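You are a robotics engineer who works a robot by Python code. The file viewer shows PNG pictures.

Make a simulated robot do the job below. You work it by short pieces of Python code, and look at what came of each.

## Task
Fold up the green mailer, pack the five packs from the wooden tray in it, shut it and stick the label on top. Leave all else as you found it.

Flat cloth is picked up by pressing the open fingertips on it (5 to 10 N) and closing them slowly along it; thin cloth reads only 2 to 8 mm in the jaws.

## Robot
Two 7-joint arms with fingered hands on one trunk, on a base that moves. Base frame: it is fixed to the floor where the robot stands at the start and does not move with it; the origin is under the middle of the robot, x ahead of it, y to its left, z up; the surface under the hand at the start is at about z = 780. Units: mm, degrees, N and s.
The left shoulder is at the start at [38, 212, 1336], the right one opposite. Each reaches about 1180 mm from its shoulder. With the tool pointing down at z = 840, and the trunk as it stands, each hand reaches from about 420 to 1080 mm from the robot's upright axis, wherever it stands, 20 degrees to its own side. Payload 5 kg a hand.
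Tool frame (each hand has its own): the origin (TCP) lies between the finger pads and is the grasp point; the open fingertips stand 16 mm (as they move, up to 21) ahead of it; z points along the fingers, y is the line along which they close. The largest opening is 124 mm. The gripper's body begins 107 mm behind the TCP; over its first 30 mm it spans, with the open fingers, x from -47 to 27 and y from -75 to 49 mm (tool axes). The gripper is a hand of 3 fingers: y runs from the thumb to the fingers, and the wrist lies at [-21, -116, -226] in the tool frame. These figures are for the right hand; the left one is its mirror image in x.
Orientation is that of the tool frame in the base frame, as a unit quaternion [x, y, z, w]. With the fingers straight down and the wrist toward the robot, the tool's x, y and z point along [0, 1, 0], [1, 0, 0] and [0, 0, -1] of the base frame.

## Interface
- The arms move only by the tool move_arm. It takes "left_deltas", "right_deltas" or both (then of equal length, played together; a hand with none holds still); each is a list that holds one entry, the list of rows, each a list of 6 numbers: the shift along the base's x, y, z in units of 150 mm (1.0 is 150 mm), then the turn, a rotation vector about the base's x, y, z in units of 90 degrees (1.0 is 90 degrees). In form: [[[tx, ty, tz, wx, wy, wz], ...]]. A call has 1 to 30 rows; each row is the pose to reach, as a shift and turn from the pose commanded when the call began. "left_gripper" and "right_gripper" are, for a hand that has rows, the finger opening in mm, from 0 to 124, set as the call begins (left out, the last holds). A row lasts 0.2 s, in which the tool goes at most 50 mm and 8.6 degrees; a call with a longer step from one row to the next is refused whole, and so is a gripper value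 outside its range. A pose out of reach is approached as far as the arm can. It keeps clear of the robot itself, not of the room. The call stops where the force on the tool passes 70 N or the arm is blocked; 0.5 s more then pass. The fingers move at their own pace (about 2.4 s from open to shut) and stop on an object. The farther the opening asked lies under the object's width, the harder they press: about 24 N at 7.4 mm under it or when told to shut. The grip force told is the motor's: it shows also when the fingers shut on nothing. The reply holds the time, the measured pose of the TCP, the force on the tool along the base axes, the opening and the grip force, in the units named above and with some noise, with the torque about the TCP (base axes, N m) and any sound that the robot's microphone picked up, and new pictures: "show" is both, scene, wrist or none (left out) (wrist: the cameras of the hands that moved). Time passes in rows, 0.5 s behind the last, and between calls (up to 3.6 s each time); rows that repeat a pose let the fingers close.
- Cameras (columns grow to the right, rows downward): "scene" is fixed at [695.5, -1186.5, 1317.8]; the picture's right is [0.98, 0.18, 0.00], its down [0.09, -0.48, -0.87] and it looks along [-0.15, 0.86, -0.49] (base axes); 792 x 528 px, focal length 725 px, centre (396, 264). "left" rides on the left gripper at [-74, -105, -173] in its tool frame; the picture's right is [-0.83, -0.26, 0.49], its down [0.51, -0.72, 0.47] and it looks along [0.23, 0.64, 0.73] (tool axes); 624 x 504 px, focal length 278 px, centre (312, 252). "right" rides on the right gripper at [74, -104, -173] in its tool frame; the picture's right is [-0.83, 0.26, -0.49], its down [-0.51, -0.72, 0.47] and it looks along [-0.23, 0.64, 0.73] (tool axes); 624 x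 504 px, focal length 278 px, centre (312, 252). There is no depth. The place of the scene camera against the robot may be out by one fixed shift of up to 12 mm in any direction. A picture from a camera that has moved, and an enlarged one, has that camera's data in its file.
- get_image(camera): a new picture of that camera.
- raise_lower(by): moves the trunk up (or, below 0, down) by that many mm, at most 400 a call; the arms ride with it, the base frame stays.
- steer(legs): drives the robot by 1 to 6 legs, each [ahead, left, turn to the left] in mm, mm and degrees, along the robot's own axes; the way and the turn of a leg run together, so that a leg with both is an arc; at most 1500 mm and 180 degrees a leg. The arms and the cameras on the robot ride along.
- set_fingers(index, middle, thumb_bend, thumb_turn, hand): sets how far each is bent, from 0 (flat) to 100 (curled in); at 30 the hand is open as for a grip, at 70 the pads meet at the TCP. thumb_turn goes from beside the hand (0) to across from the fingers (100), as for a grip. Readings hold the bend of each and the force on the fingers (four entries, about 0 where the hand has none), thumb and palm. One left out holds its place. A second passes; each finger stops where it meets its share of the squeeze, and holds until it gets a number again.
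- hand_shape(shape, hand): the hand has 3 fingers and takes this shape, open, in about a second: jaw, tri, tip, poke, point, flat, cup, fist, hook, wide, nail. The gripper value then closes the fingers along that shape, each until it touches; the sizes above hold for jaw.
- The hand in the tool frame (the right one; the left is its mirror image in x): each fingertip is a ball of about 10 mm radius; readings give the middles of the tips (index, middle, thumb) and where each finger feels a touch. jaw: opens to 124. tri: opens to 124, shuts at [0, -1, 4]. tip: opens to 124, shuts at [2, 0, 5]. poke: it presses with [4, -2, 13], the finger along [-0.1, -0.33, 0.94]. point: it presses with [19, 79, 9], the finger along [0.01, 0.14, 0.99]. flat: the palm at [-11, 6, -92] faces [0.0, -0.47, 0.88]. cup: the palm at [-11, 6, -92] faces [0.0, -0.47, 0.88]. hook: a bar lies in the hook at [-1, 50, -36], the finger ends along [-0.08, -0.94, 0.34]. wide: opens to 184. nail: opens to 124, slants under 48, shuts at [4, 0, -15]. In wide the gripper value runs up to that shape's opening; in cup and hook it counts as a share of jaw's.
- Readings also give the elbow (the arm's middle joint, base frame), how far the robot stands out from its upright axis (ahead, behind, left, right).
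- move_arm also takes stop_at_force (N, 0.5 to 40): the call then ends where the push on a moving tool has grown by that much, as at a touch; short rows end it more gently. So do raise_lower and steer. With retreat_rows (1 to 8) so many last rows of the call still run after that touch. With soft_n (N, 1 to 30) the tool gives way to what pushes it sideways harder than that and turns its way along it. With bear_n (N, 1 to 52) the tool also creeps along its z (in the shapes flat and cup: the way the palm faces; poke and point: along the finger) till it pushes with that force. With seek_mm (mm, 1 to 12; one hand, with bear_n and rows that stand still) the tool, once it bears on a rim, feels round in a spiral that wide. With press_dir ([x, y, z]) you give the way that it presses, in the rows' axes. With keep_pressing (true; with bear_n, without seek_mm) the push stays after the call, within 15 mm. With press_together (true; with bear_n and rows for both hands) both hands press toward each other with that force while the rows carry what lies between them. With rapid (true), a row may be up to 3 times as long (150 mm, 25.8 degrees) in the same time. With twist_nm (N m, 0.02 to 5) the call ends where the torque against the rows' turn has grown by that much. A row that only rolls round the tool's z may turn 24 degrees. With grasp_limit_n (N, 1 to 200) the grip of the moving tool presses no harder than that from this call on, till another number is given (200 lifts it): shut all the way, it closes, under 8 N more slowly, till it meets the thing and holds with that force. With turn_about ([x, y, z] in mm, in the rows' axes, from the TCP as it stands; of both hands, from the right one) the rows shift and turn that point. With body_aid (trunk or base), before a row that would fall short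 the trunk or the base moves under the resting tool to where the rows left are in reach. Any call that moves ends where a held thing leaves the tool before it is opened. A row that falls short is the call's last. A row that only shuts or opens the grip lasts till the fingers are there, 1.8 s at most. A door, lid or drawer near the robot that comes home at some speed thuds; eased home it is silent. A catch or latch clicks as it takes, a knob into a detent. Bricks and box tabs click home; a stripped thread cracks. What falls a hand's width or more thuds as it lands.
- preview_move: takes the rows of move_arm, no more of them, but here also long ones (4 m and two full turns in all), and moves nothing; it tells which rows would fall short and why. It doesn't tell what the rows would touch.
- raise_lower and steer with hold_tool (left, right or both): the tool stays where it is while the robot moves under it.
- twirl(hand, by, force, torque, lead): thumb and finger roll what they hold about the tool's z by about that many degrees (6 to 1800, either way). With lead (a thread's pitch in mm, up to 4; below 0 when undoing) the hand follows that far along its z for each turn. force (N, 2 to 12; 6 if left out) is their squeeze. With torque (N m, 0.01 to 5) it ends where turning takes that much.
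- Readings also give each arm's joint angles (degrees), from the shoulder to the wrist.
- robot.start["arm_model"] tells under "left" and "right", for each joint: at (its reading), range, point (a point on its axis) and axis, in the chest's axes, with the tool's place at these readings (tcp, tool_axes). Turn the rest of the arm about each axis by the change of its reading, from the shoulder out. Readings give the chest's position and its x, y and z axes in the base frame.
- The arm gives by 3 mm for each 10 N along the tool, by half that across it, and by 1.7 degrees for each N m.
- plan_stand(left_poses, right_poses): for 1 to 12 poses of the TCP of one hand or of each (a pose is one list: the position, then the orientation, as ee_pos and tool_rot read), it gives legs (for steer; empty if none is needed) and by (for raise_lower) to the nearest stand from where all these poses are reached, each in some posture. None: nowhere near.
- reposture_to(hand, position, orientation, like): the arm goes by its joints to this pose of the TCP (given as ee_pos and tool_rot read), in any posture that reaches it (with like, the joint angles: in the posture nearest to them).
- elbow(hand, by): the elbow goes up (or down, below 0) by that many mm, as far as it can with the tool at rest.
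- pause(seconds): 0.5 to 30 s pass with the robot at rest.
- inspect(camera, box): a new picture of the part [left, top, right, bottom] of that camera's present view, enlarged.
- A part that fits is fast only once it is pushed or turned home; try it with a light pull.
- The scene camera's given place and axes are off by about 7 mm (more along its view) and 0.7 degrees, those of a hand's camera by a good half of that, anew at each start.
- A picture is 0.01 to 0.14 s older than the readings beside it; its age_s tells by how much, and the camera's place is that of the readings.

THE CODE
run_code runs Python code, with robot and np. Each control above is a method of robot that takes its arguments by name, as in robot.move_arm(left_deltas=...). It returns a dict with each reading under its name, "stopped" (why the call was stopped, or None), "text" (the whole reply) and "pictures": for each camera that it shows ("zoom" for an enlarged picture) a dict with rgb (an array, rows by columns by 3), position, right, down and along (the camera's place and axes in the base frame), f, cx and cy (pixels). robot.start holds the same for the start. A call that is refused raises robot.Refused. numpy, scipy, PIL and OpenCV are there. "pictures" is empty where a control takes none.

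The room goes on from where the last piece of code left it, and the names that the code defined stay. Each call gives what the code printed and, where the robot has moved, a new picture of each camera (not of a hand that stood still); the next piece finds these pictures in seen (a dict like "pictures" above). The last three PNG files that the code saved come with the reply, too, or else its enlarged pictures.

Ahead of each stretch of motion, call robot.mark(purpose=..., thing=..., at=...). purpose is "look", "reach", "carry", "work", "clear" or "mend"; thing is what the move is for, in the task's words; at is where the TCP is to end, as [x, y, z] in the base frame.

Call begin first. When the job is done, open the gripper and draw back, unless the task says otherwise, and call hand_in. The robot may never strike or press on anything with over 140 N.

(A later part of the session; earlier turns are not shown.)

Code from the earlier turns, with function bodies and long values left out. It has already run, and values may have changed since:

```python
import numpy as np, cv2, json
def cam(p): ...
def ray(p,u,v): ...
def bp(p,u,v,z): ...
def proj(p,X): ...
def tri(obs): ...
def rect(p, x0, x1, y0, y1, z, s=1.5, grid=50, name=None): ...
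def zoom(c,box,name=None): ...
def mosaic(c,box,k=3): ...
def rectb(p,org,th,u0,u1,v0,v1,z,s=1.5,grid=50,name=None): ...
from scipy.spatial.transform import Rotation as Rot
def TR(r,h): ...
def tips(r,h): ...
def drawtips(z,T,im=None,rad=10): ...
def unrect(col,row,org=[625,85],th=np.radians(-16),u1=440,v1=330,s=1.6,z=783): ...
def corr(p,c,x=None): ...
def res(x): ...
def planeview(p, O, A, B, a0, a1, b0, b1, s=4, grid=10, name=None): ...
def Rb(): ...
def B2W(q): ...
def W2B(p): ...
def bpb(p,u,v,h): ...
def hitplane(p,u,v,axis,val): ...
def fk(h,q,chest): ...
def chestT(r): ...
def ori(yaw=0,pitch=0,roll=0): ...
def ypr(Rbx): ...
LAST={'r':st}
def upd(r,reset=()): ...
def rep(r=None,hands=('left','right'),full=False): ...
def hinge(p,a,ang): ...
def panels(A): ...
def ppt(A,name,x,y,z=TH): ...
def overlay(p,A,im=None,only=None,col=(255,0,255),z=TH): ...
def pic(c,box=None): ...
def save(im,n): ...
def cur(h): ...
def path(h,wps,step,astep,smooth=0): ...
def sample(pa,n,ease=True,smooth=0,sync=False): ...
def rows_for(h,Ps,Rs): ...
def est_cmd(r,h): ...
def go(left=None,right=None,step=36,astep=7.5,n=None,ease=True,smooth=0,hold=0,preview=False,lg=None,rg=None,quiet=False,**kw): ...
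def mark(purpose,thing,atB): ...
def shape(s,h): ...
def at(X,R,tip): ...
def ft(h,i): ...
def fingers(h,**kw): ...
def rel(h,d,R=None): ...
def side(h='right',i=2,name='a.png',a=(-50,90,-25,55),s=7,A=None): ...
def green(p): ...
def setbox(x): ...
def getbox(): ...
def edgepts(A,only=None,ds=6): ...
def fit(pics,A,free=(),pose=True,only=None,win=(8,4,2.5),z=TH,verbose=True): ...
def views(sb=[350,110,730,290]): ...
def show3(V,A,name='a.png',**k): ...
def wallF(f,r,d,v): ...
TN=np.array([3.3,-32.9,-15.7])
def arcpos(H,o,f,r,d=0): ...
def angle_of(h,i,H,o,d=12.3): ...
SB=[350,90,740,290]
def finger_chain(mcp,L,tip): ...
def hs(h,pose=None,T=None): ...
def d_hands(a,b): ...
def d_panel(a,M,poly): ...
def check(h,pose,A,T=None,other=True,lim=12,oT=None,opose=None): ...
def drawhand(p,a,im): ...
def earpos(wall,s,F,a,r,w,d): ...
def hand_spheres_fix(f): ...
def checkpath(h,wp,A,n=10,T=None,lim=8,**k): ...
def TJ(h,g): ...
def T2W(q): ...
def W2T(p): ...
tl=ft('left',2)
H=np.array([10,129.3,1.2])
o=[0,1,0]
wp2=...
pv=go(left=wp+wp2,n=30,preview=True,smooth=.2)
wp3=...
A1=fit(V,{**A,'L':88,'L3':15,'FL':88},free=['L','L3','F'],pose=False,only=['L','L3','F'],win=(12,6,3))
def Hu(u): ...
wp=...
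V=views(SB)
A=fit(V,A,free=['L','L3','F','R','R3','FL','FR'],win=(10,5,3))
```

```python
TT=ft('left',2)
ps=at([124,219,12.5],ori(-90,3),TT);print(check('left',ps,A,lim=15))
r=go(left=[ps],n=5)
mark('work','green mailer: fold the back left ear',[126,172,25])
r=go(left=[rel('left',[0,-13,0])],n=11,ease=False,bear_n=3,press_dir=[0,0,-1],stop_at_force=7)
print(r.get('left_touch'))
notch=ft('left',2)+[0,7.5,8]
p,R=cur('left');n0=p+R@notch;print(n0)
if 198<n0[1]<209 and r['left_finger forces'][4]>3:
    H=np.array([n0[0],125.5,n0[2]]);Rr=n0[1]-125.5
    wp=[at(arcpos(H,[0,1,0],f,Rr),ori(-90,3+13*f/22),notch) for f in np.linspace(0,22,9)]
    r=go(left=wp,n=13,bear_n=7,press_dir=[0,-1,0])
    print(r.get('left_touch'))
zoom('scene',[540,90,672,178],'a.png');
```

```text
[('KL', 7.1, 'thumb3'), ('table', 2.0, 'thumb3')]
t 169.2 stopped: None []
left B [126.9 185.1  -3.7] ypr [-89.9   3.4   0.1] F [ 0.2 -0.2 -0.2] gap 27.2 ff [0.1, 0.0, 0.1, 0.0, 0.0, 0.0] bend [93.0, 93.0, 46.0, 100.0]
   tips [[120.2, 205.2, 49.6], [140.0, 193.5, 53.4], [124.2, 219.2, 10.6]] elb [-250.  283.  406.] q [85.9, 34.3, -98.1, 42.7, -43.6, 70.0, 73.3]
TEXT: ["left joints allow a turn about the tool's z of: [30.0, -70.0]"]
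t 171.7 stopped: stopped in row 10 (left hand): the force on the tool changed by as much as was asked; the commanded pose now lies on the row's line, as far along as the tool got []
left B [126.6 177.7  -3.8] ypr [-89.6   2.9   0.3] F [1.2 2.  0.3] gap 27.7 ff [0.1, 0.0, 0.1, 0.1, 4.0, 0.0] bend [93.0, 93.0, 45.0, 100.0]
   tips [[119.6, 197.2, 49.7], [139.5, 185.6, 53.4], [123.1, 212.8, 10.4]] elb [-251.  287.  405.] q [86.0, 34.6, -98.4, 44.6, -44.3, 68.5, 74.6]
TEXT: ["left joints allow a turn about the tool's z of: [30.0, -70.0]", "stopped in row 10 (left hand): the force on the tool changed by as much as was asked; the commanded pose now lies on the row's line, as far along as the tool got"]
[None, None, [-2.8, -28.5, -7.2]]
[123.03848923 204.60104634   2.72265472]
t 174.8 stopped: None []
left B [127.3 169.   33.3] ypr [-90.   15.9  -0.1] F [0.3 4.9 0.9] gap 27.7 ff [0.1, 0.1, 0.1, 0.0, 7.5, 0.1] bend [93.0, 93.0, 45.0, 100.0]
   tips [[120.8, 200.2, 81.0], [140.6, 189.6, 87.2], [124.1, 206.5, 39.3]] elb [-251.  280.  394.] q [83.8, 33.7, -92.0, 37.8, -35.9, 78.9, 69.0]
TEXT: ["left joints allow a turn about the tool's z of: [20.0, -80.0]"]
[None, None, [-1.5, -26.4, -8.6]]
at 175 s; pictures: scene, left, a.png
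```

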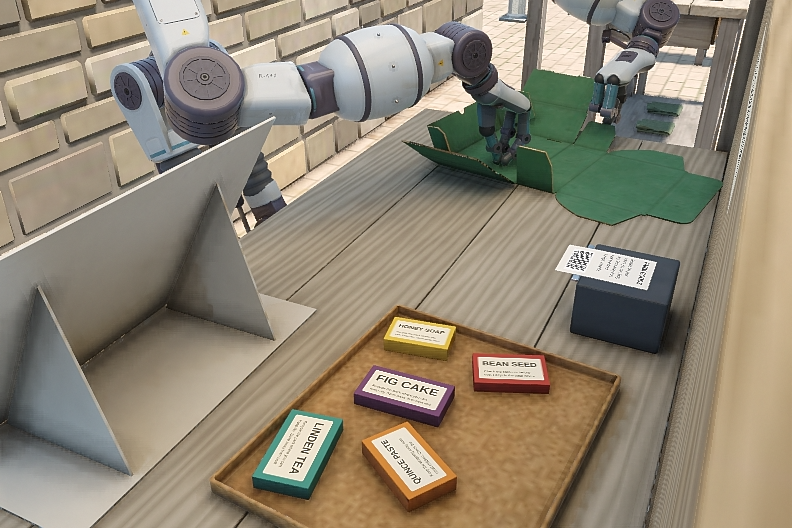

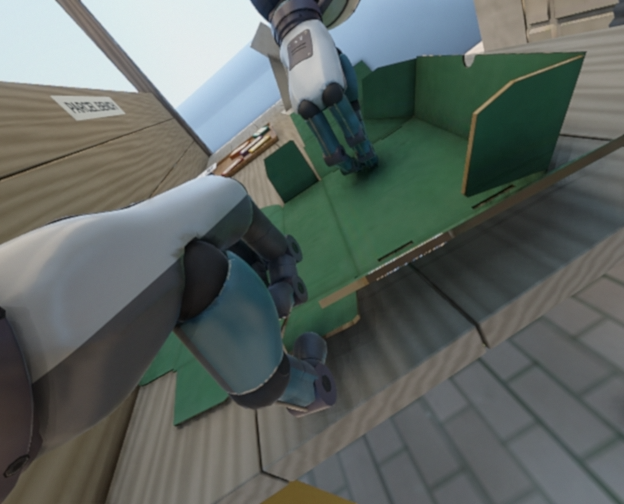

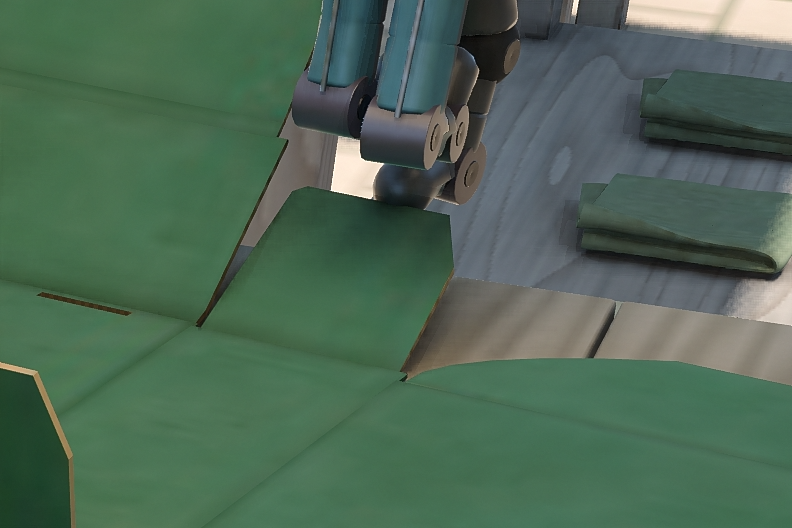

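```python
mark('work','green mailer: fold the back left ear',[126,30,25])
notch=np.array([-2.6,-27,-7.5]);p,R=cur('left');n0=p+R@notch
H=np.array([n0[0],125.5,1.2]);o=[0,1,0]
Rr=np.linalg.norm(n0-H);f0=np.degrees(np.arctan2(n0[2]-1.2,n0[1]-125.5));print(Rr,f0)
Rr=min(Rr,78.8)
wp=[at(arcpos(H,o,f,Rr),ori(-90,16),notch) for f in np.linspace(f0+6,70,6)]
wp+=[at(arcpos(H,o,f,r_,d),ori(-90,pt),TT) for f,r_,d,pt in((80,83,11,14),(90,76,12.5,11),(98,71,12.5,8),(108,69,12.3,5),(120,68,12.3,5),(133,68,12.3,5),(146,68,12.3,5),(160,68,12.3,5))]
print(check('left',wp[-1],{**A,'KL':160}))
r=go(left=wp,n=20,smooth=.05)
print(angle_of('left',2,H,o))
```

```text
77.38454557755385 23.98160146705746
[('KL', 0.5, 'thumb3'), ('hand', 46.2, 'index1', 'middle1')]
t 179.3 stopped: None []
left B [125.6  29.8  23. ] ypr [-90.1   5.1   0.1] F [-0.5  0.5  1.1] gap 26.6 ff [0.0, 0.0, 0.1, 0.1, 0.7, 0.0] bend [93.0, 93.0, 46.0, 100.0]
   tips [[119.0, 51.5, 75.7], [138.7, 39.9, 79.8], [122.6, 65.1, 35.5]] elb [-237.  277.  414.] q [87.8, 33.1, -98.5, 60.2, -47.6, 58.6, 88.0]
TEXT: ["left joints allow a turn about the tool's z of: [320.0, -60.0]"]
(np.float64(160.63270650304221), np.float64(69.47711226535596))
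at 179 s; pictures: scene, left
```

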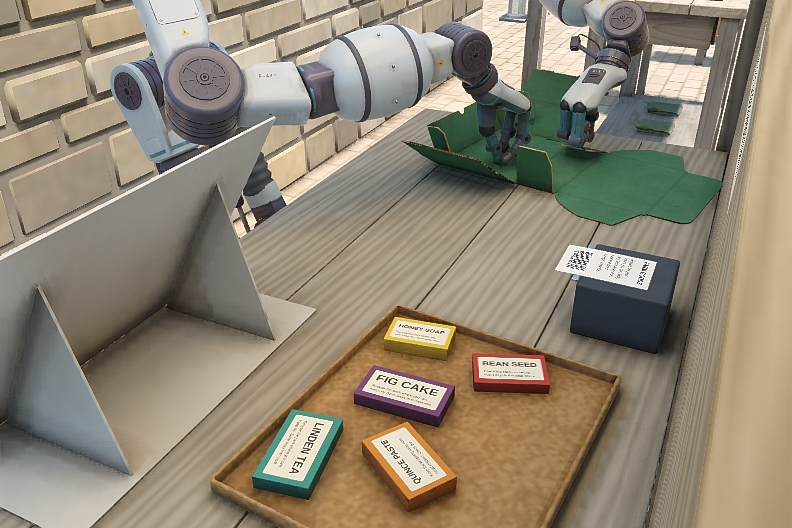

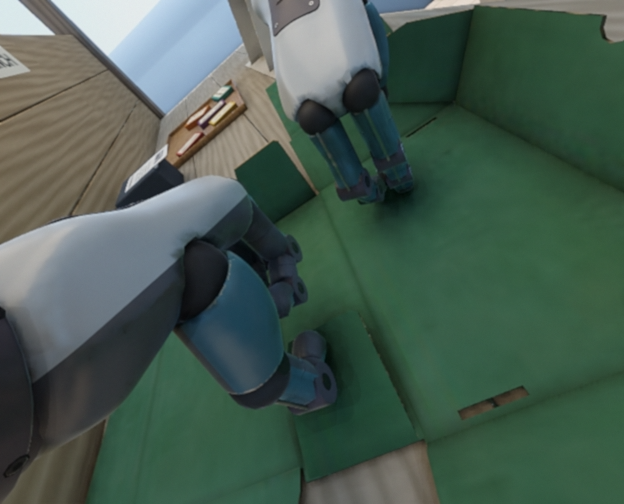

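```python
A['KL']=82
def Ry_(t): return Rot.from_euler('y',-t,degrees=True).as_matrix()
PP=np.array([0,0,4.])
def kpose(th,tau,a=90,r=42,w=58):
    return at(earpos('K',1,th,a,r,w,0),Ry_(tau)@ori(-90+(a-90)*0,0),PP)
TC=[[-8,11,5],[16,11,5],[0,-11,4]]
for th_ in (0,20,40,60,75,90):
    ps=kpose(th_,-5+45*th_/90);print(th_,np.round(ps[0]),check('left',ps,{**A,'K':th_,'KL':90},T=TC),check('right',cur('right'),{**A,'K':th_,'KL':90},other=False,lim=20))
go(left=[(np.array([126,126,125.]),kpose(0,-5)[1])]+[kpose(t,-5+45*t/90) for t in range(0,91,10)],preview=True,n=30)
```

```text
0 [126. 126.  63.] [('KL', -0.7, 'thumb3')] [('base', -6.6, 'index3'), ('table', -4.2, 'index3')]
20 [103. 126.  74.] [('KL', -0.7, 'thumb3')] [('base', -6.6, 'index3'), ('table', -4.2, 'index3')]
40 [ 78. 126.  76.] [('KL', -0.7, 'thumb3')] [('base', -6.6, 'index3'), ('table', -4.2, 'index3')]
60 [ 53. 126.  70.] [('KL', -0.7, 'thumb3')] [('base', -6.6, 'index3'), ('table', -4.2, 'index3')]
75 [ 37. 126.  60.] [('KL', -0.7, 'thumb3')] [('base', -6.6, 'index3'), ('table', -4.2, 'index3')]
90 [ 23. 126.  46.] [('FL', 0.8, 'thumb1'), ('KL', -0.7, 'thumb3')] [('base', -6.6, 'index3'), ('table', -4.2, 'index3')]
30 rows: every row is in reach
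left fingertips at the last pose, as now bent (base frame): [[714.0, 367.0, 863.0], [721.0, 350.0, 878.0], [746.0, 369.0, 836.0]]
at 179 s; pictures: scene
```

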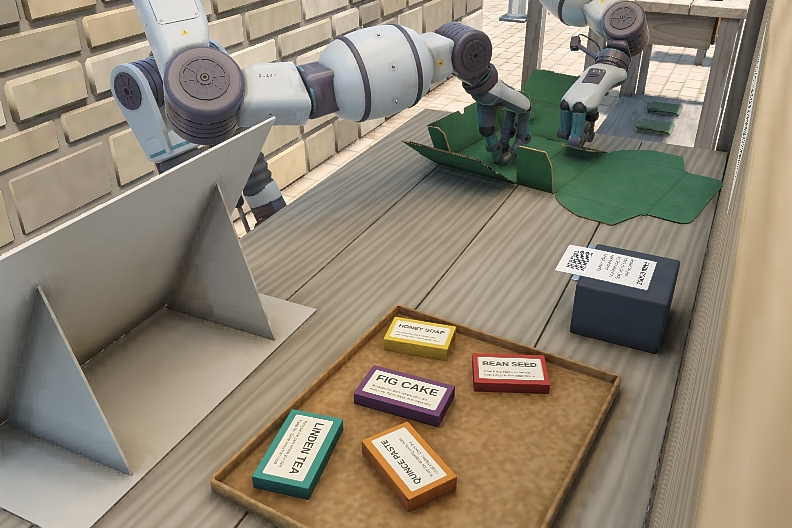

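```python
mark('reach','green mailer: back left ear, as a handle',kpose(0,-8,r=45,w=53)[0])
wp=[at(arcpos(H,o,135,72,12.5),ori(-90,5),TT),at(arcpos(H,o,112,95,13),ori(-90,5),TT),(np.array([128,122,118.]),ori(-90,2))]
r=go(left=wp,n=8,smooth=.3)
shape('jaw','left')
ps=kpose(0,-8,r=45,w=53)
r=go(left=[(ps[0]+[0,4,55],ps[1]),(ps[0]+[0,4,0],ps[1])],lg=50,n=10)
V=views(SB);A=fit(V,A,free=['KL','L','F'],win=(8,4,2.5));show3(V,A)
print(r['left_fingertips'])
```

```text
t 181.3 stopped: None []
left B [128.3 122.4 118.4] ypr [-90.1   1.8   0.2] F [-0.5 -0.1  0.9] gap 26.5 ff [0.0, 0.0, 0.1, 0.0, 0.1, 0.0] bend [93.0, 93.0, 46.0, 100.0]
   tips [[121.6, 141.1, 172.2], [141.3, 129.2, 175.8], [125.2, 156.9, 132.9]] elb [-260.  321.  480.] q [95.6, 40.1, -99.8, 63.2, -48.3, 66.0, 89.9]
TEXT: ["left joints allow a turn about the tool's z of: [280.0, -60.0]"]
t 184.8 stopped: None []
left B [127.2 126.   57.6] ypr [-90.1  -0.1  -7.9] F [-0.7  0.3  0. ] gap 49.5 ff [0.0, 0.0, 0.0, 0.1, 0.1, 0.1] bend [54.0, 54.0, 55.0, 100.0]
   tips [[118.3, 92.2, 53.6], [143.1, 91.8, 50.3], [126.5, 162.0, 53.7]] elb [-230.  272.  442.] q [91.6, 32.4, -101.0, 49.1, -47.4, 73.3, 88.1]
TEXT: ["left joints allow a turn about the tool's z of: [40.0, -60.0]"]
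box [669.12 232.11 -25.68] {'KL': np.float64(80.6), 'L': np.float64(42.0), 'F': np.float64(67.2)} n [371, 195, 157] med 0.6
[[-8.3, 33.8, 5.1], [16.7, 34.2, 5.0], [-0.2, -36.0, 4.0]]
at 185 s; pictures: scene, left, a.png, b.png
```

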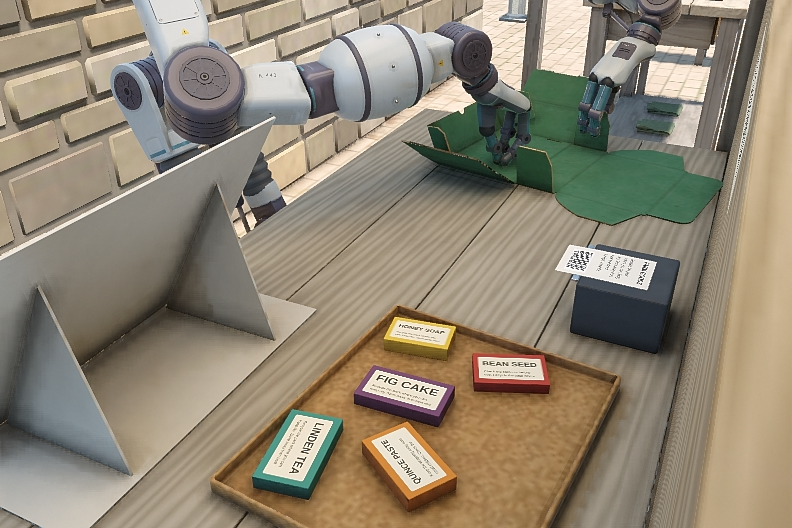

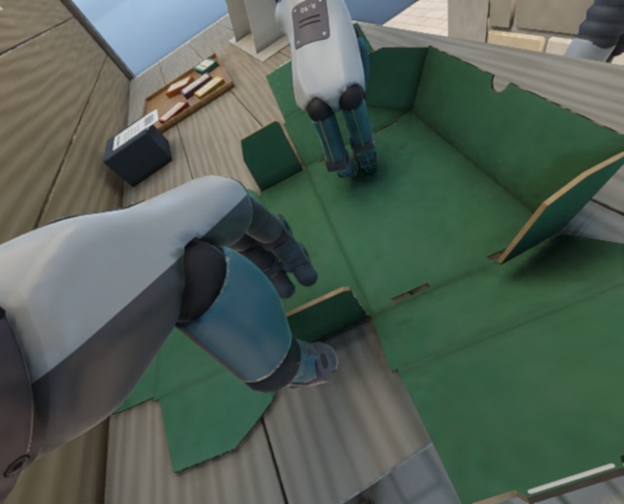

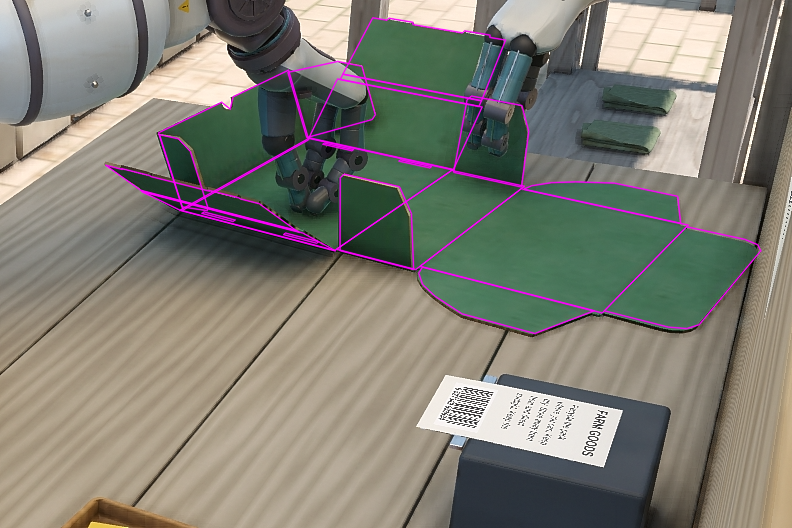

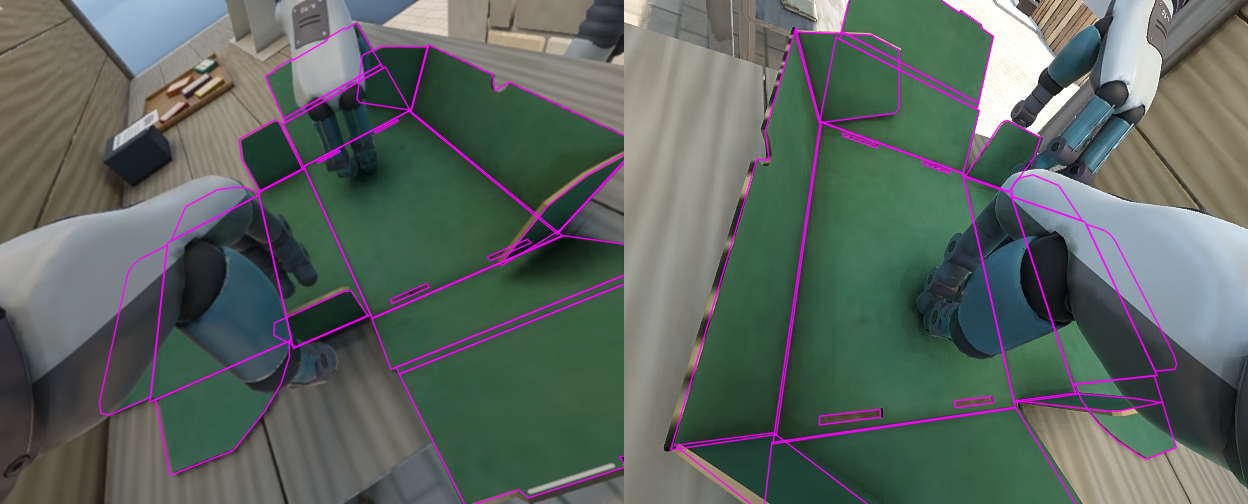

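```python
mark('work','green mailer: raise the back wall',kpose(90,24,r=45,w=53)[0])
r=go(right=[rel('right',[0,0,0])],n=3,bear_n=33,keep_pressing=True)
ps=kpose(0,-8,r=45,w=53)
r=go(left=[ps],n=1,ease=False,hold=3,lg=0,grasp_limit_n=18)
print(r['left_finger_force'],r.get('left_touch'))
wp=[kpose(t,-8+32*t/90,r=45,w=53) for t in range(5,41,5)]
r=go(left=wp,n=10,hold=1)
rep(r,['right'])
V=views(SB);A1=fit(V,{**A,'K':38,'KL':90},free=['K','lid'],pose=False,only=['K','lid','WL','WR','T','KR'],win=(25,10,4));A1=fit(V,A1,free=['K','lid']);show3(V,A1)
```

```text
t 185.6 stopped: None []
right B [ 13.3 -61.   16.6] ypr [65.4  0.8  0.2] F [-2.9 -3.6 34.8] gap 0.0 ff [0.0, 0.1, 0.0, 0.1, 43.1, 0.0] bend [71.0, 72.0, 71.0, 100.0]
   tips [[5.2, -54.0, 12.6], [27.5, -66.1, 13.2], [12.0, -65.3, 14.6]] elb [-227. -565.  217.] q [54.2, 25.4, -59.4, 97.0, 46.2, -58.8, -1.2]
TEXT: ["right joints allow a turn about the tool's z of: [140.0, -180.0]"]
t 187.6 stopped: None []
left B [126.4 123.4  56.9] ypr [-89.8  -0.   -7.8] F [-0.9  1.1  1.4] gap 0.0 ff [1.2, 1.2, 0.0, 0.1, 2.5, 0.0] bend [69.0, 70.0, 70.0, 100.0]
   tips [[117.7, 114.9, 51.4], [140.4, 114.4, 49.9], [125.8, 135.3, 52.6]] elb [-229.  267.  442.] q [91.5, 32.0, -101.0, 48.8, -47.4, 73.2, 88.2]
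TEXT: ["left joints allow a turn about the tool's z of: [40.0, -60.0]"]
9.6 [[-8.3, 0.0, 5.8], [14.9, 0.4, 5.1], [0.1, -4.2, 3.6]]
t 190.2 stopped: None []
left B [ 84.1 125.7  71.3] ypr [-90.    0.3   6.5] F [ 5.7  2.1 -7.1] gap 0.0 ff [11.2, 3.1, 0.1, 0.0, 15.4, 0.0] bend [70.0, 71.0, 70.0, 100.0]
   tips [[77.3, 117.1, 65.2], [99.5, 117.2, 70.0], [85.2, 135.7, 69.7]] elb [-310.  358.  470.] q [93.1, 46.7, -101.7, 75.0, -52.7, 54.1, 88.6]
TEXT: ["left joints allow a turn about the tool's z of: [300.0, -40.0]"]
t 190.2 stopped: None []
right B [ 11.9 -58.1  17.7] ypr [65.6  0.6  0.7] F [-8.5 -0.5 34.9] gap 0.0 ff [0.0, 0.0, 0.0, 0.0, 42.1, 0.0] bend [71.0, 72.0, 71.0, 100.0]
   tips [[3.7, -51.1, 13.7], [26.1, -63.1, 14.1], [10.6, -62.4, 15.7]] elb [-226. -562.  218.] q [54.3, 25.3, -59.4, 97.2, 46.4, -58.9, -1.2]
box [669.12 232.11 -25.68] {'K': np.float64(25.6), 'lid': np.float64(15.4)} n [50, 10, 34] med 1.5
box [663.76 236.09 -23.06] {'K': np.float64(25.1), 'lid': np.float64(16.7)} n [243, 147, 128] med 0.8
at 190 s; pictures: scene, right, left, a.png, b.png
```

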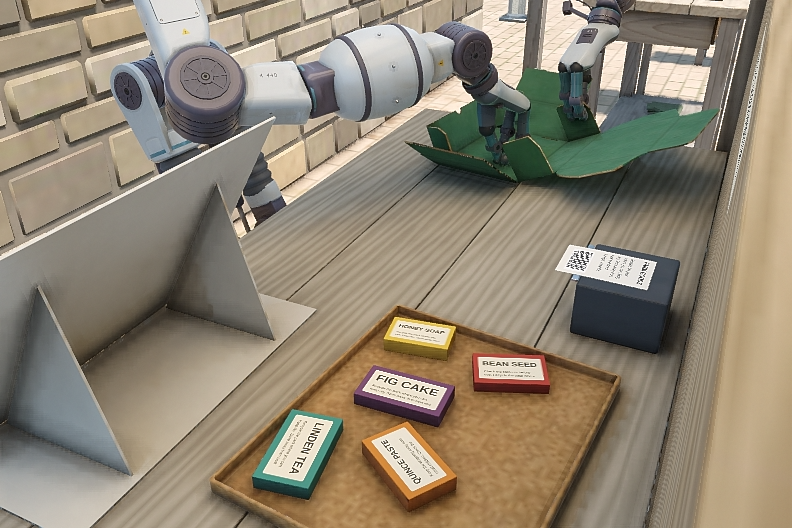

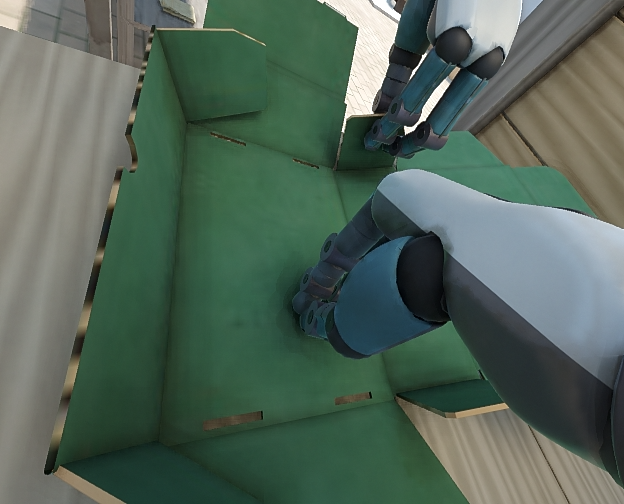

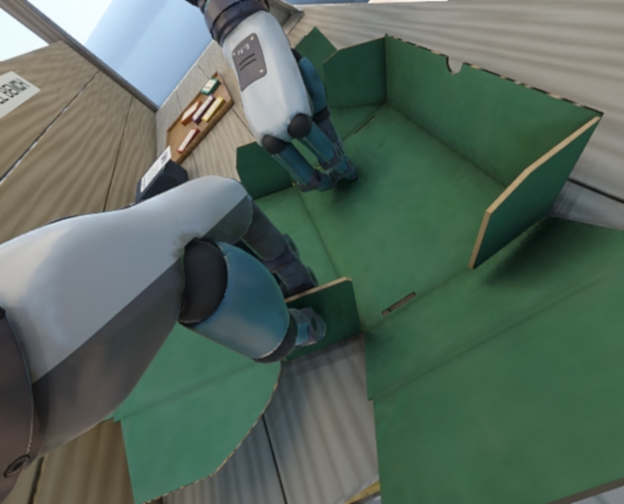

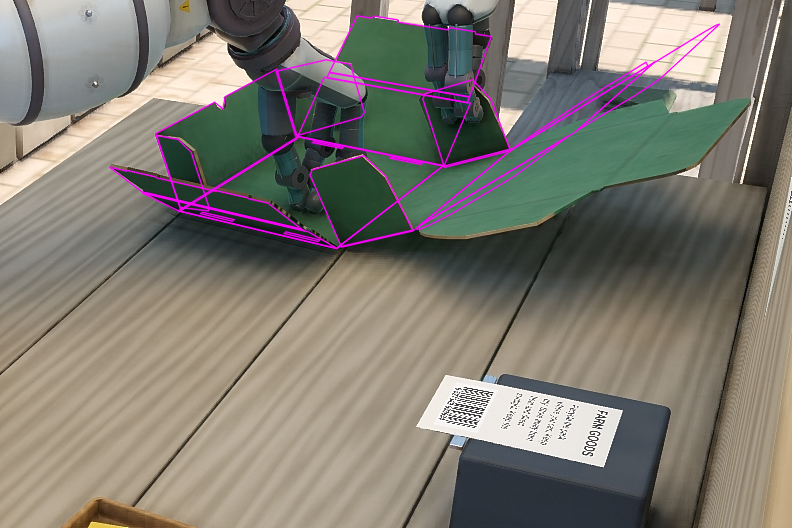

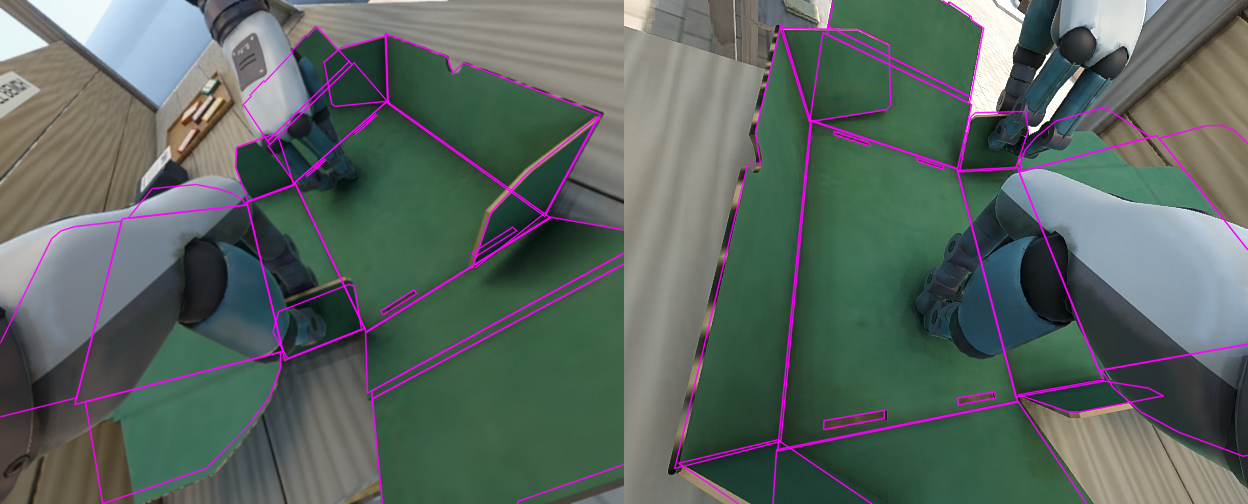

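```python
A=fit(V,{**A,'K':25,'KL':90,'lid':-5},free=['K','lid','T'],win=(12,6,3));show3(V,A)
rep(r)
def ear_coords(K):
    c=W2B(tips(LAST['r'],'left'))-[84,125.5,1.2];k=np.radians(K)
    return np.round(np.c_[c[:,0]*np.cos(k)+c[:,2]*np.sin(k),-c[:,0]*np.sin(k)+c[:,2]*np.cos(k),c[:,1]],1)
print(ear_coords(A['K']),r['left_wrist_torque'],r['left_finger_force'])
```

```text
box [664.07 236.28 -22.84] {'K': np.float64(25.4), 'lid': np.float64(-0.6), 'T': np.float64(-66.8)} n [298, 192, 143] med 0.81
t 190.2 stopped: None []
left B [ 96.5 119.5  71.3] ypr [-92.9   0.3   6.5] F [ 5.8  1.8 -7.1] gap 0.0 ff [11.2, 3.1, 0.1, 0.0, 15.4, 0.0] bend [70.0, 71.0, 70.0, 100.0]
   tips [[89.3, 111.3, 65.2], [111.4, 110.3, 70.0], [98.1, 129.4, 69.7]] elb [-286.  371.  470.] q [93.1, 46.7, -101.7, 75.0, -52.7, 54.1, 88.6]
right B [ 15.3 -60.5  17.7] ypr [62.8  0.6  0.7] F [-8.5 -0.1 34.9] gap 0.0 ff [0.0, 0.0, 0.0, 0.0, 42.1, 0.0] bend [71.0, 72.0, 71.0, 100.0]
   tips [[7.4, -53.1, 13.7], [29.2, -66.2, 14.1], [13.8, -64.7, 15.7]] elb [-247. -552.  218.] q [54.3, 25.3, -59.4, 97.2, 46.4, -58.9, -1.2]
[[ 32.2  55.6 -14.2]
 [ 54.3  50.3 -15.2]
 [ 42.1  55.8   3.9]] [-0.05, -0.13, 0.08] 18.1
at 190 s; pictures: a.png, b.png
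```

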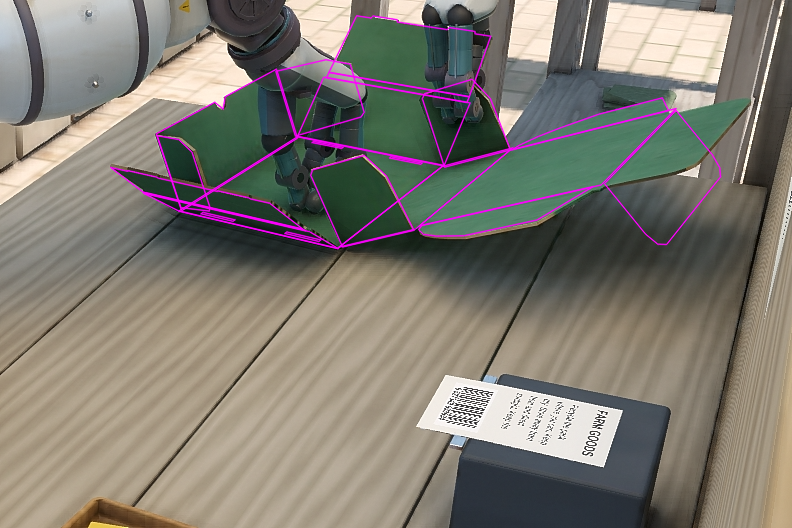

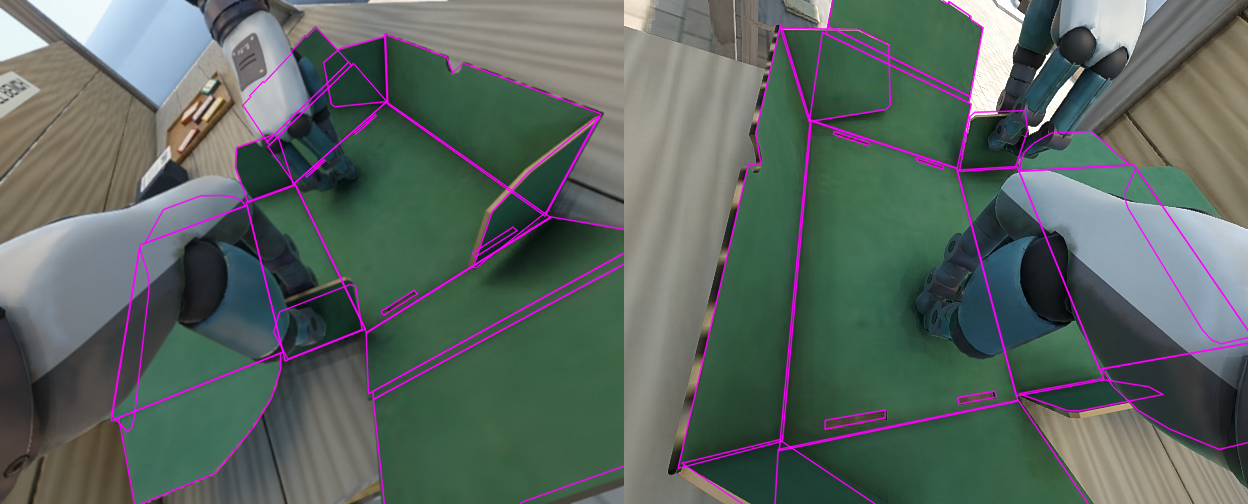

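```python
A['T']=0
wp=[kpose(t,6.5+19*(t-25)/65,a=94,r=42,w=55) for t in (31,38,45,52,59,66)]
r=go(left=wp,n=10,hold=1)
rep(r,['right'])
V=views([350,20,740,290]);A=fit(V,{**A,'K':62},free=['K'],pose=False,only=['K','lid','WL','WR','T','KR'],win=(30,12,5));A=fit(V,A,free=['K','lid'],win=(10,5,3));show3(V,A)
print(ear_coords(A['K']))
```

```text
t 192.5 stopped: None []
left B [ 51.3 120.3  66. ] ypr [-89.9   0.1  18.9] F [ 7.2  2.3 -2. ] gap 0.0 ff [11.1, 3.7, 0.0, 0.0, 16.1, 0.0] bend [70.0, 71.0, 70.0, 100.0]
   tips [[45.4, 110.7, 58.5], [66.4, 112.3, 66.3], [52.7, 130.3, 64.7]] elb [-352.  425.  476.] q [91.5, 57.0, -102.9, 92.4, -61.4, 35.9, 91.1]
TEXT: ["left joints allow a turn about the tool's z of: [230.0, -30.0]"]
t 192.5 stopped: None []
right B [ 15.  -60.6  17.6] ypr [62.8  0.6  0.7] F [-8.7  0.1 33.7] gap 0.0 ff [0.1, 0.0, 0.0, 0.0, 42.5, 0.0] bend [71.0, 72.0, 71.0, 100.0]
   tips [[7.2, -53.2, 13.6], [28.9, -66.3, 14.0], [13.5, -64.8, 15.6]] elb [-247. -552.  216.] q [54.2, 25.3, -59.4, 97.1, 46.4, -58.9, -1.2]
box [664.07 236.28 -22.84] {'K': np.float64(59.9)} n [218, 72, 42] med 1.43
box [663.58 235.47 -22.39] {'K': np.float64(61.1), 'lid': np.float64(-2.3)} n [460, 204, 98] med 0.89
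[[ 32.   60.6 -14.2]
 [ 49.   46.  -12.8]
 [ 41.   57.1   5.3]]
at 193 s; pictures: scene, left, a.png, b.png
```

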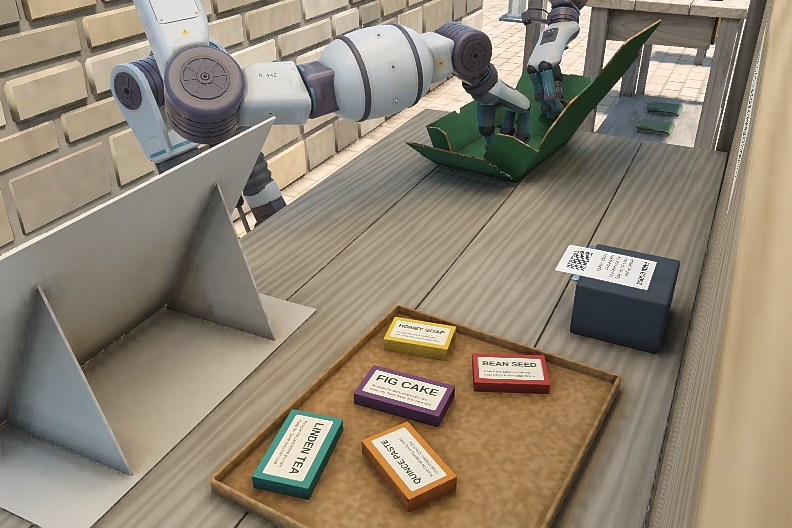

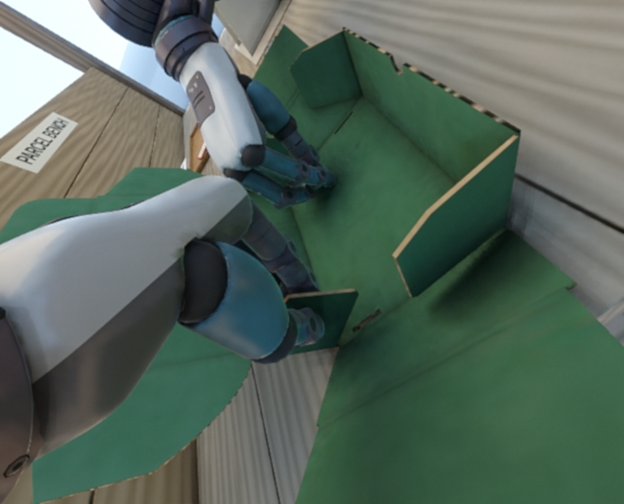

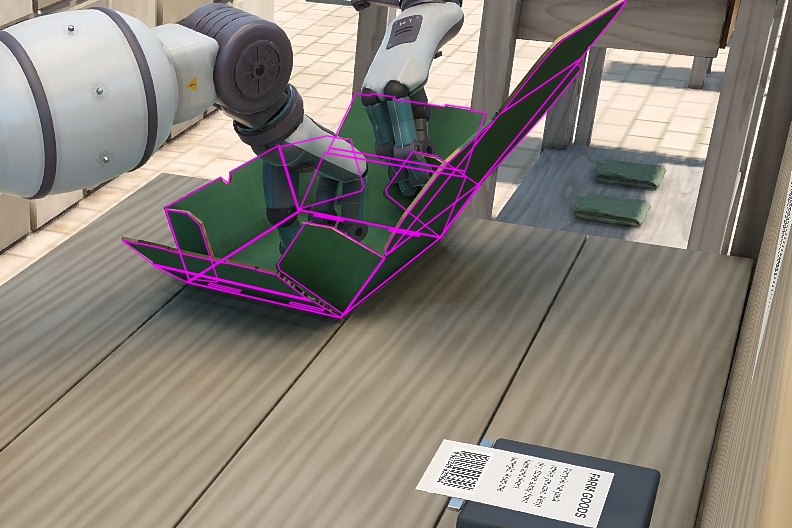

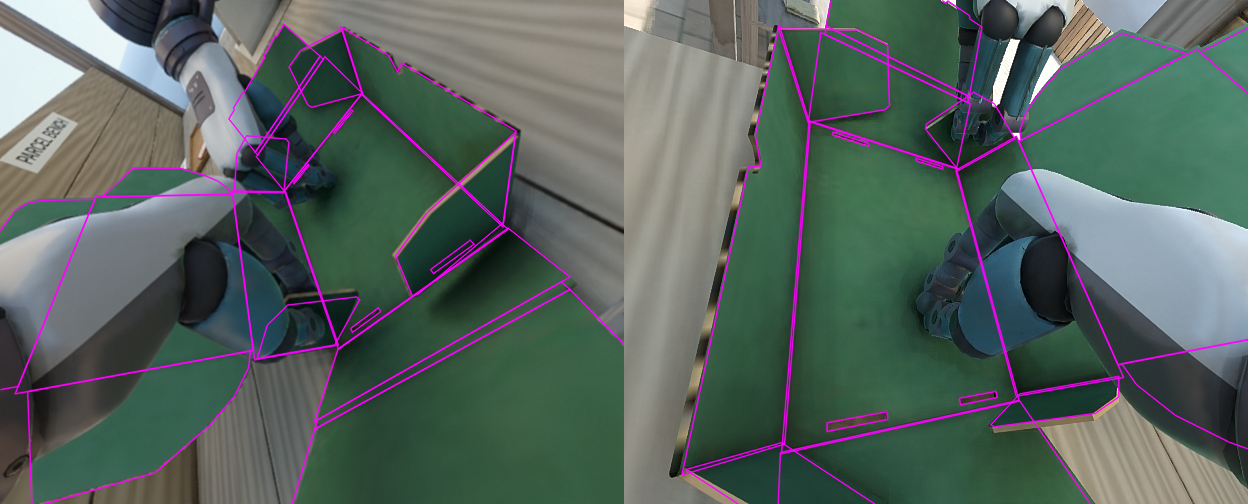

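```python
wp=[kpose(t,19+7*(t-66)/24,a=95,r=41,w=56) for t in (70,76,82,87,91)]
r=go(left=wp,n=8,grasp_limit_n=24)
r=go(left=[rel('left',[0,0,0])],n=6,bear_n=14,press_dir=[0,0,-1],keep_pressing=True)
rep(r,['right'])
SB=[340,0,700,240]
V=views(SB);A=fit(V,{**A,'K':89,'KL':95},free=['K'],pose=False,only=['K','lid','WL','WR','T','KR'],win=(20,10,5));A=fit(V,A,free=['K','lid','KR','R','F'],win=(8,5,3));show3(V,A)
print(ear_coords(A['K']))
```

```text
t 194.5 stopped: None []
left B [ 26.5 119.2  46.8] ypr [-89.6  -0.2  26.8] F [6.  1.1 2.1] gap 0.0 ff [15.5, 5.1, 0.1, 0.0, 21.3, 0.0] bend [70.0, 71.0, 70.0, 100.0]
   tips [[26.4, 110.5, 41.2], [42.0, 112.0, 50.2], [30.4, 128.5, 45.0]] elb [-381.  443.  466.] q [88.4, 61.0, -104.0, 98.9, -66.9, 24.9, 89.5]
TEXT: ["left joints allow a turn about the tool's z of: [220.0, -20.0]"]
!! off target left [-1.6 -3.2 -7.8]
t 196.0 stopped: None []
left B [ 23.4 117.6  40.4] ypr [-89.7   0.2  26.9] F [ 0.2  1.2 12.8] gap 0.0 ff [18.1, 5.2, 0.1, 0.1, 24.2, 0.0] bend [70.0, 71.0, 70.0, 100.0]
   tips [[21.7, 109.1, 34.3], [38.8, 110.4, 43.9], [25.1, 126.5, 38.4]] elb [-385.  446.  464.] q [87.5, 60.8, -103.7, 98.6, -66.6, 24.5, 88.8]
TEXT: ["left joints allow a turn about the tool's z of: [220.0, -220.0]"]
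t 196.0 stopped: None []
right B [ 14.7 -60.   17.7] ypr [62.2  0.8  0.5] F [-5.1  2.1 31.3] gap 0.0 ff [0.0, 0.0, 0.0, 0.0, 0.1, 0.1] bend [71.0, 72.0, 71.0, 100.0]
   tips [[6.9, -52.6, 13.7], [28.5, -65.9, 14.2], [13.1, -64.2, 15.7]] elb [-252. -549.  216.] q [54.2, 25.3, -59.4, 97.0, 46.3, -58.6, -1.2]
box [663.58 235.47 -22.39] {'K': np.float64(91.9)} n [138, 15, 31] med 1.25
box [664.94 234.75 -22.36] {'K': np.float64(91.2), 'lid': np.float64(-0.7), 'KR': np.float64(81.9), 'R': np.float64(30.2), 'F': np.float64(64.6)} n [389, 160, 100] med 0.54
[[ 34.4  63.1 -16.3]
 [ 43.6  45.8 -15. ]
 [ 38.4  59.6   1.1]]
at 196 s; pictures: scene, left, a.png, b.png
```

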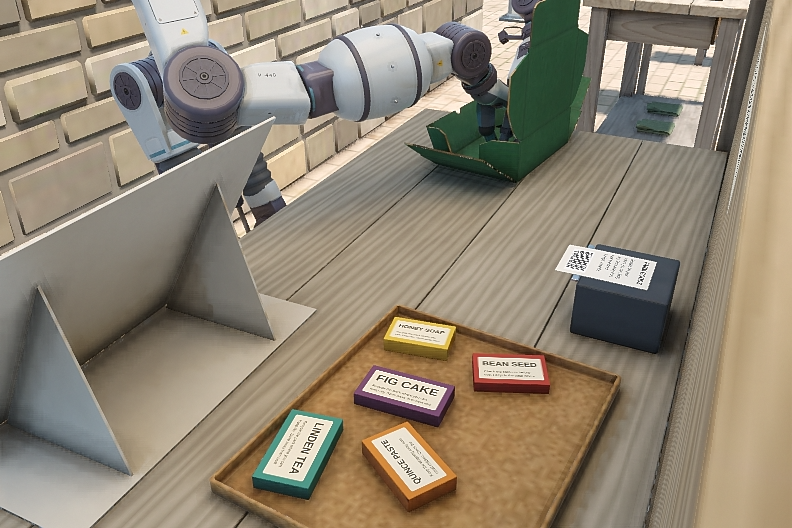

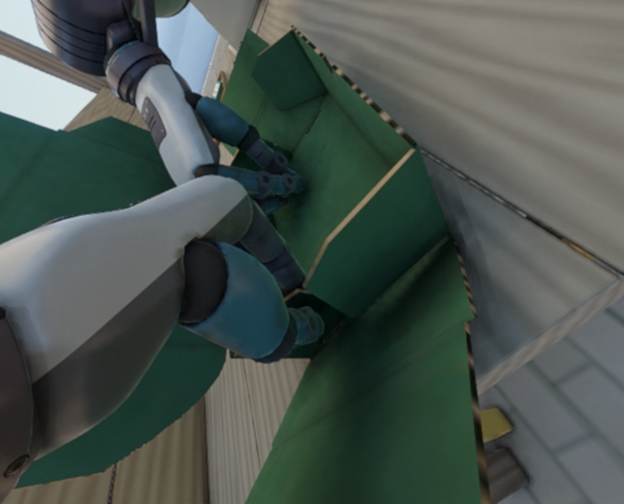

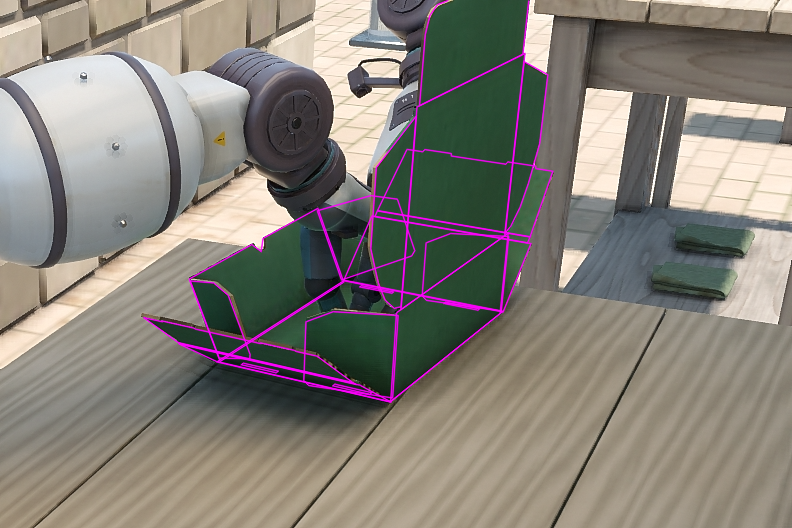

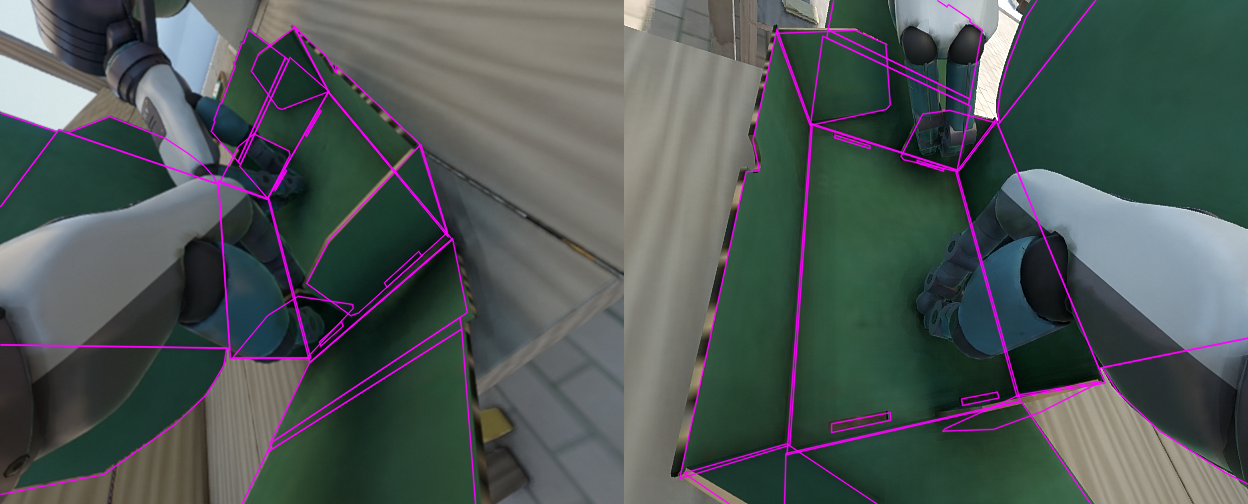

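```python
A['KR']=90
TO={'right':[[8.4,71,4.2],[-16.4,71.7,4.7],[-0.6,-72.4,2.2]],'left':[[-8.8,70.8,4.5],[15.7,70.4,5.5],[0,-71.6,1.4]]}
TI=np.array(TO['right'][0]);UI=-2
H=np.array([UI,-129.3,1.2]);o=[0,-1,0]
def rollpos(s,u,psi,r,d=11.5):
    # psi: inner wall's turn from upright; hinge taken between the two spine creases
    ps=np.radians(psi);k=np.clip((psi-80)/20,0,1)
    O=np.array([-128+7*k,78.7]);rr=r-7*k
    q=O+rr*np.array([np.sin(ps),np.cos(ps)])+d*np.array([-np.cos(ps),np.sin(ps)])
    return np.array([u,-s*q[0],q[1]])
W0=[(np.array([12,-62,115.]),ori(58)),(np.array([-30,-150,165.]),ori(30,0,15)),at([UI,-290,125],ori(3,0,36),TI),at([UI,-292,62],ori(0,0,42),TI),at([UI,-266,56],ori(0,0,42),TI)]
S1=[(32,137,15,42),(42,137,13,42),(54,137,12,40),(66,137,11.5,36),(78,137,11.5,32),(88,137,11.5,29),(96,137,11.5,27)]
W1=[at(arcpos(H,o,f,r_,d),ori(0,0,ro),TI) for f,r_,d,ro in S1]
S2=[(28,24,1),(42,21,3),(56,18,5),(70,14,8),(82,11,11),(90,9,13)]
W2=[at(rollpos(-1,UI,ps,59),ori(0,pt,ro),TI) for ps,ro,pt in S2]
checkpath('right',W0,A,n=12,T=TJ('right',80),lim=10)
for w,s in zip(W1,S1): print(s[0],check('right',w,{**A,'R':s[0]-5,'R3':10,'FR':85},T=TO['right']))
for w,s in zip(W2,S2): print(s[0],check('right',w,{**A,'R':91,'R2':s[0],'R3':0,'FR':92},T=TO['right']))
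go(right=W0+W1+W2,n=30,preview=True)
```

```text
0 [ 14. -62.  49.] [('K', 6.8, 'middle2'), ('lid', 4.3, 'middle1')]
1 [ 13. -62.  92.] [('lid', 3.7, 'middle1')]
2 [  6. -74. 122.] [('lid', 4.8, 'middle1')]
3 [ -5. -98. 136.] [('lid', 8.7, 'middle1')]
11 [ -73. -275.   54.] [('R3', 7.8, 'index2')]
32 [('R3', -6.1, 'index2')]
42 [('R3', -3.4, 'index2')]
54 [('R3', -2.0, 'index3')]
66 [('R3', -2.5, 'index3')]
78 [('R3', -2.5, 'index3')]
88 [('R3', -2.5, 'index3')]
96 [('R3', -2.5, 'index3')]
28 [('R3', 1.4, 'index3')]
42 [('R3', 1.4, 'index3')]
56 [('R3', 1.4, 'index3')]
70 [('R3', 1.4, 'index3')]
82 [('R3', -0.8, 'middle3')]
90 [('F', 10.9, 'thumb3'), ('R3', -3.2, 'middle3')]
30 rows: every row is in reach
right fingertips at the last pose, as now bent (base frame): [[576.0, 197.0, 850.0], [566.0, 175.0, 847.0], [564.0, 191.0, 848.0]]
at 196 s; pictures: scene
```

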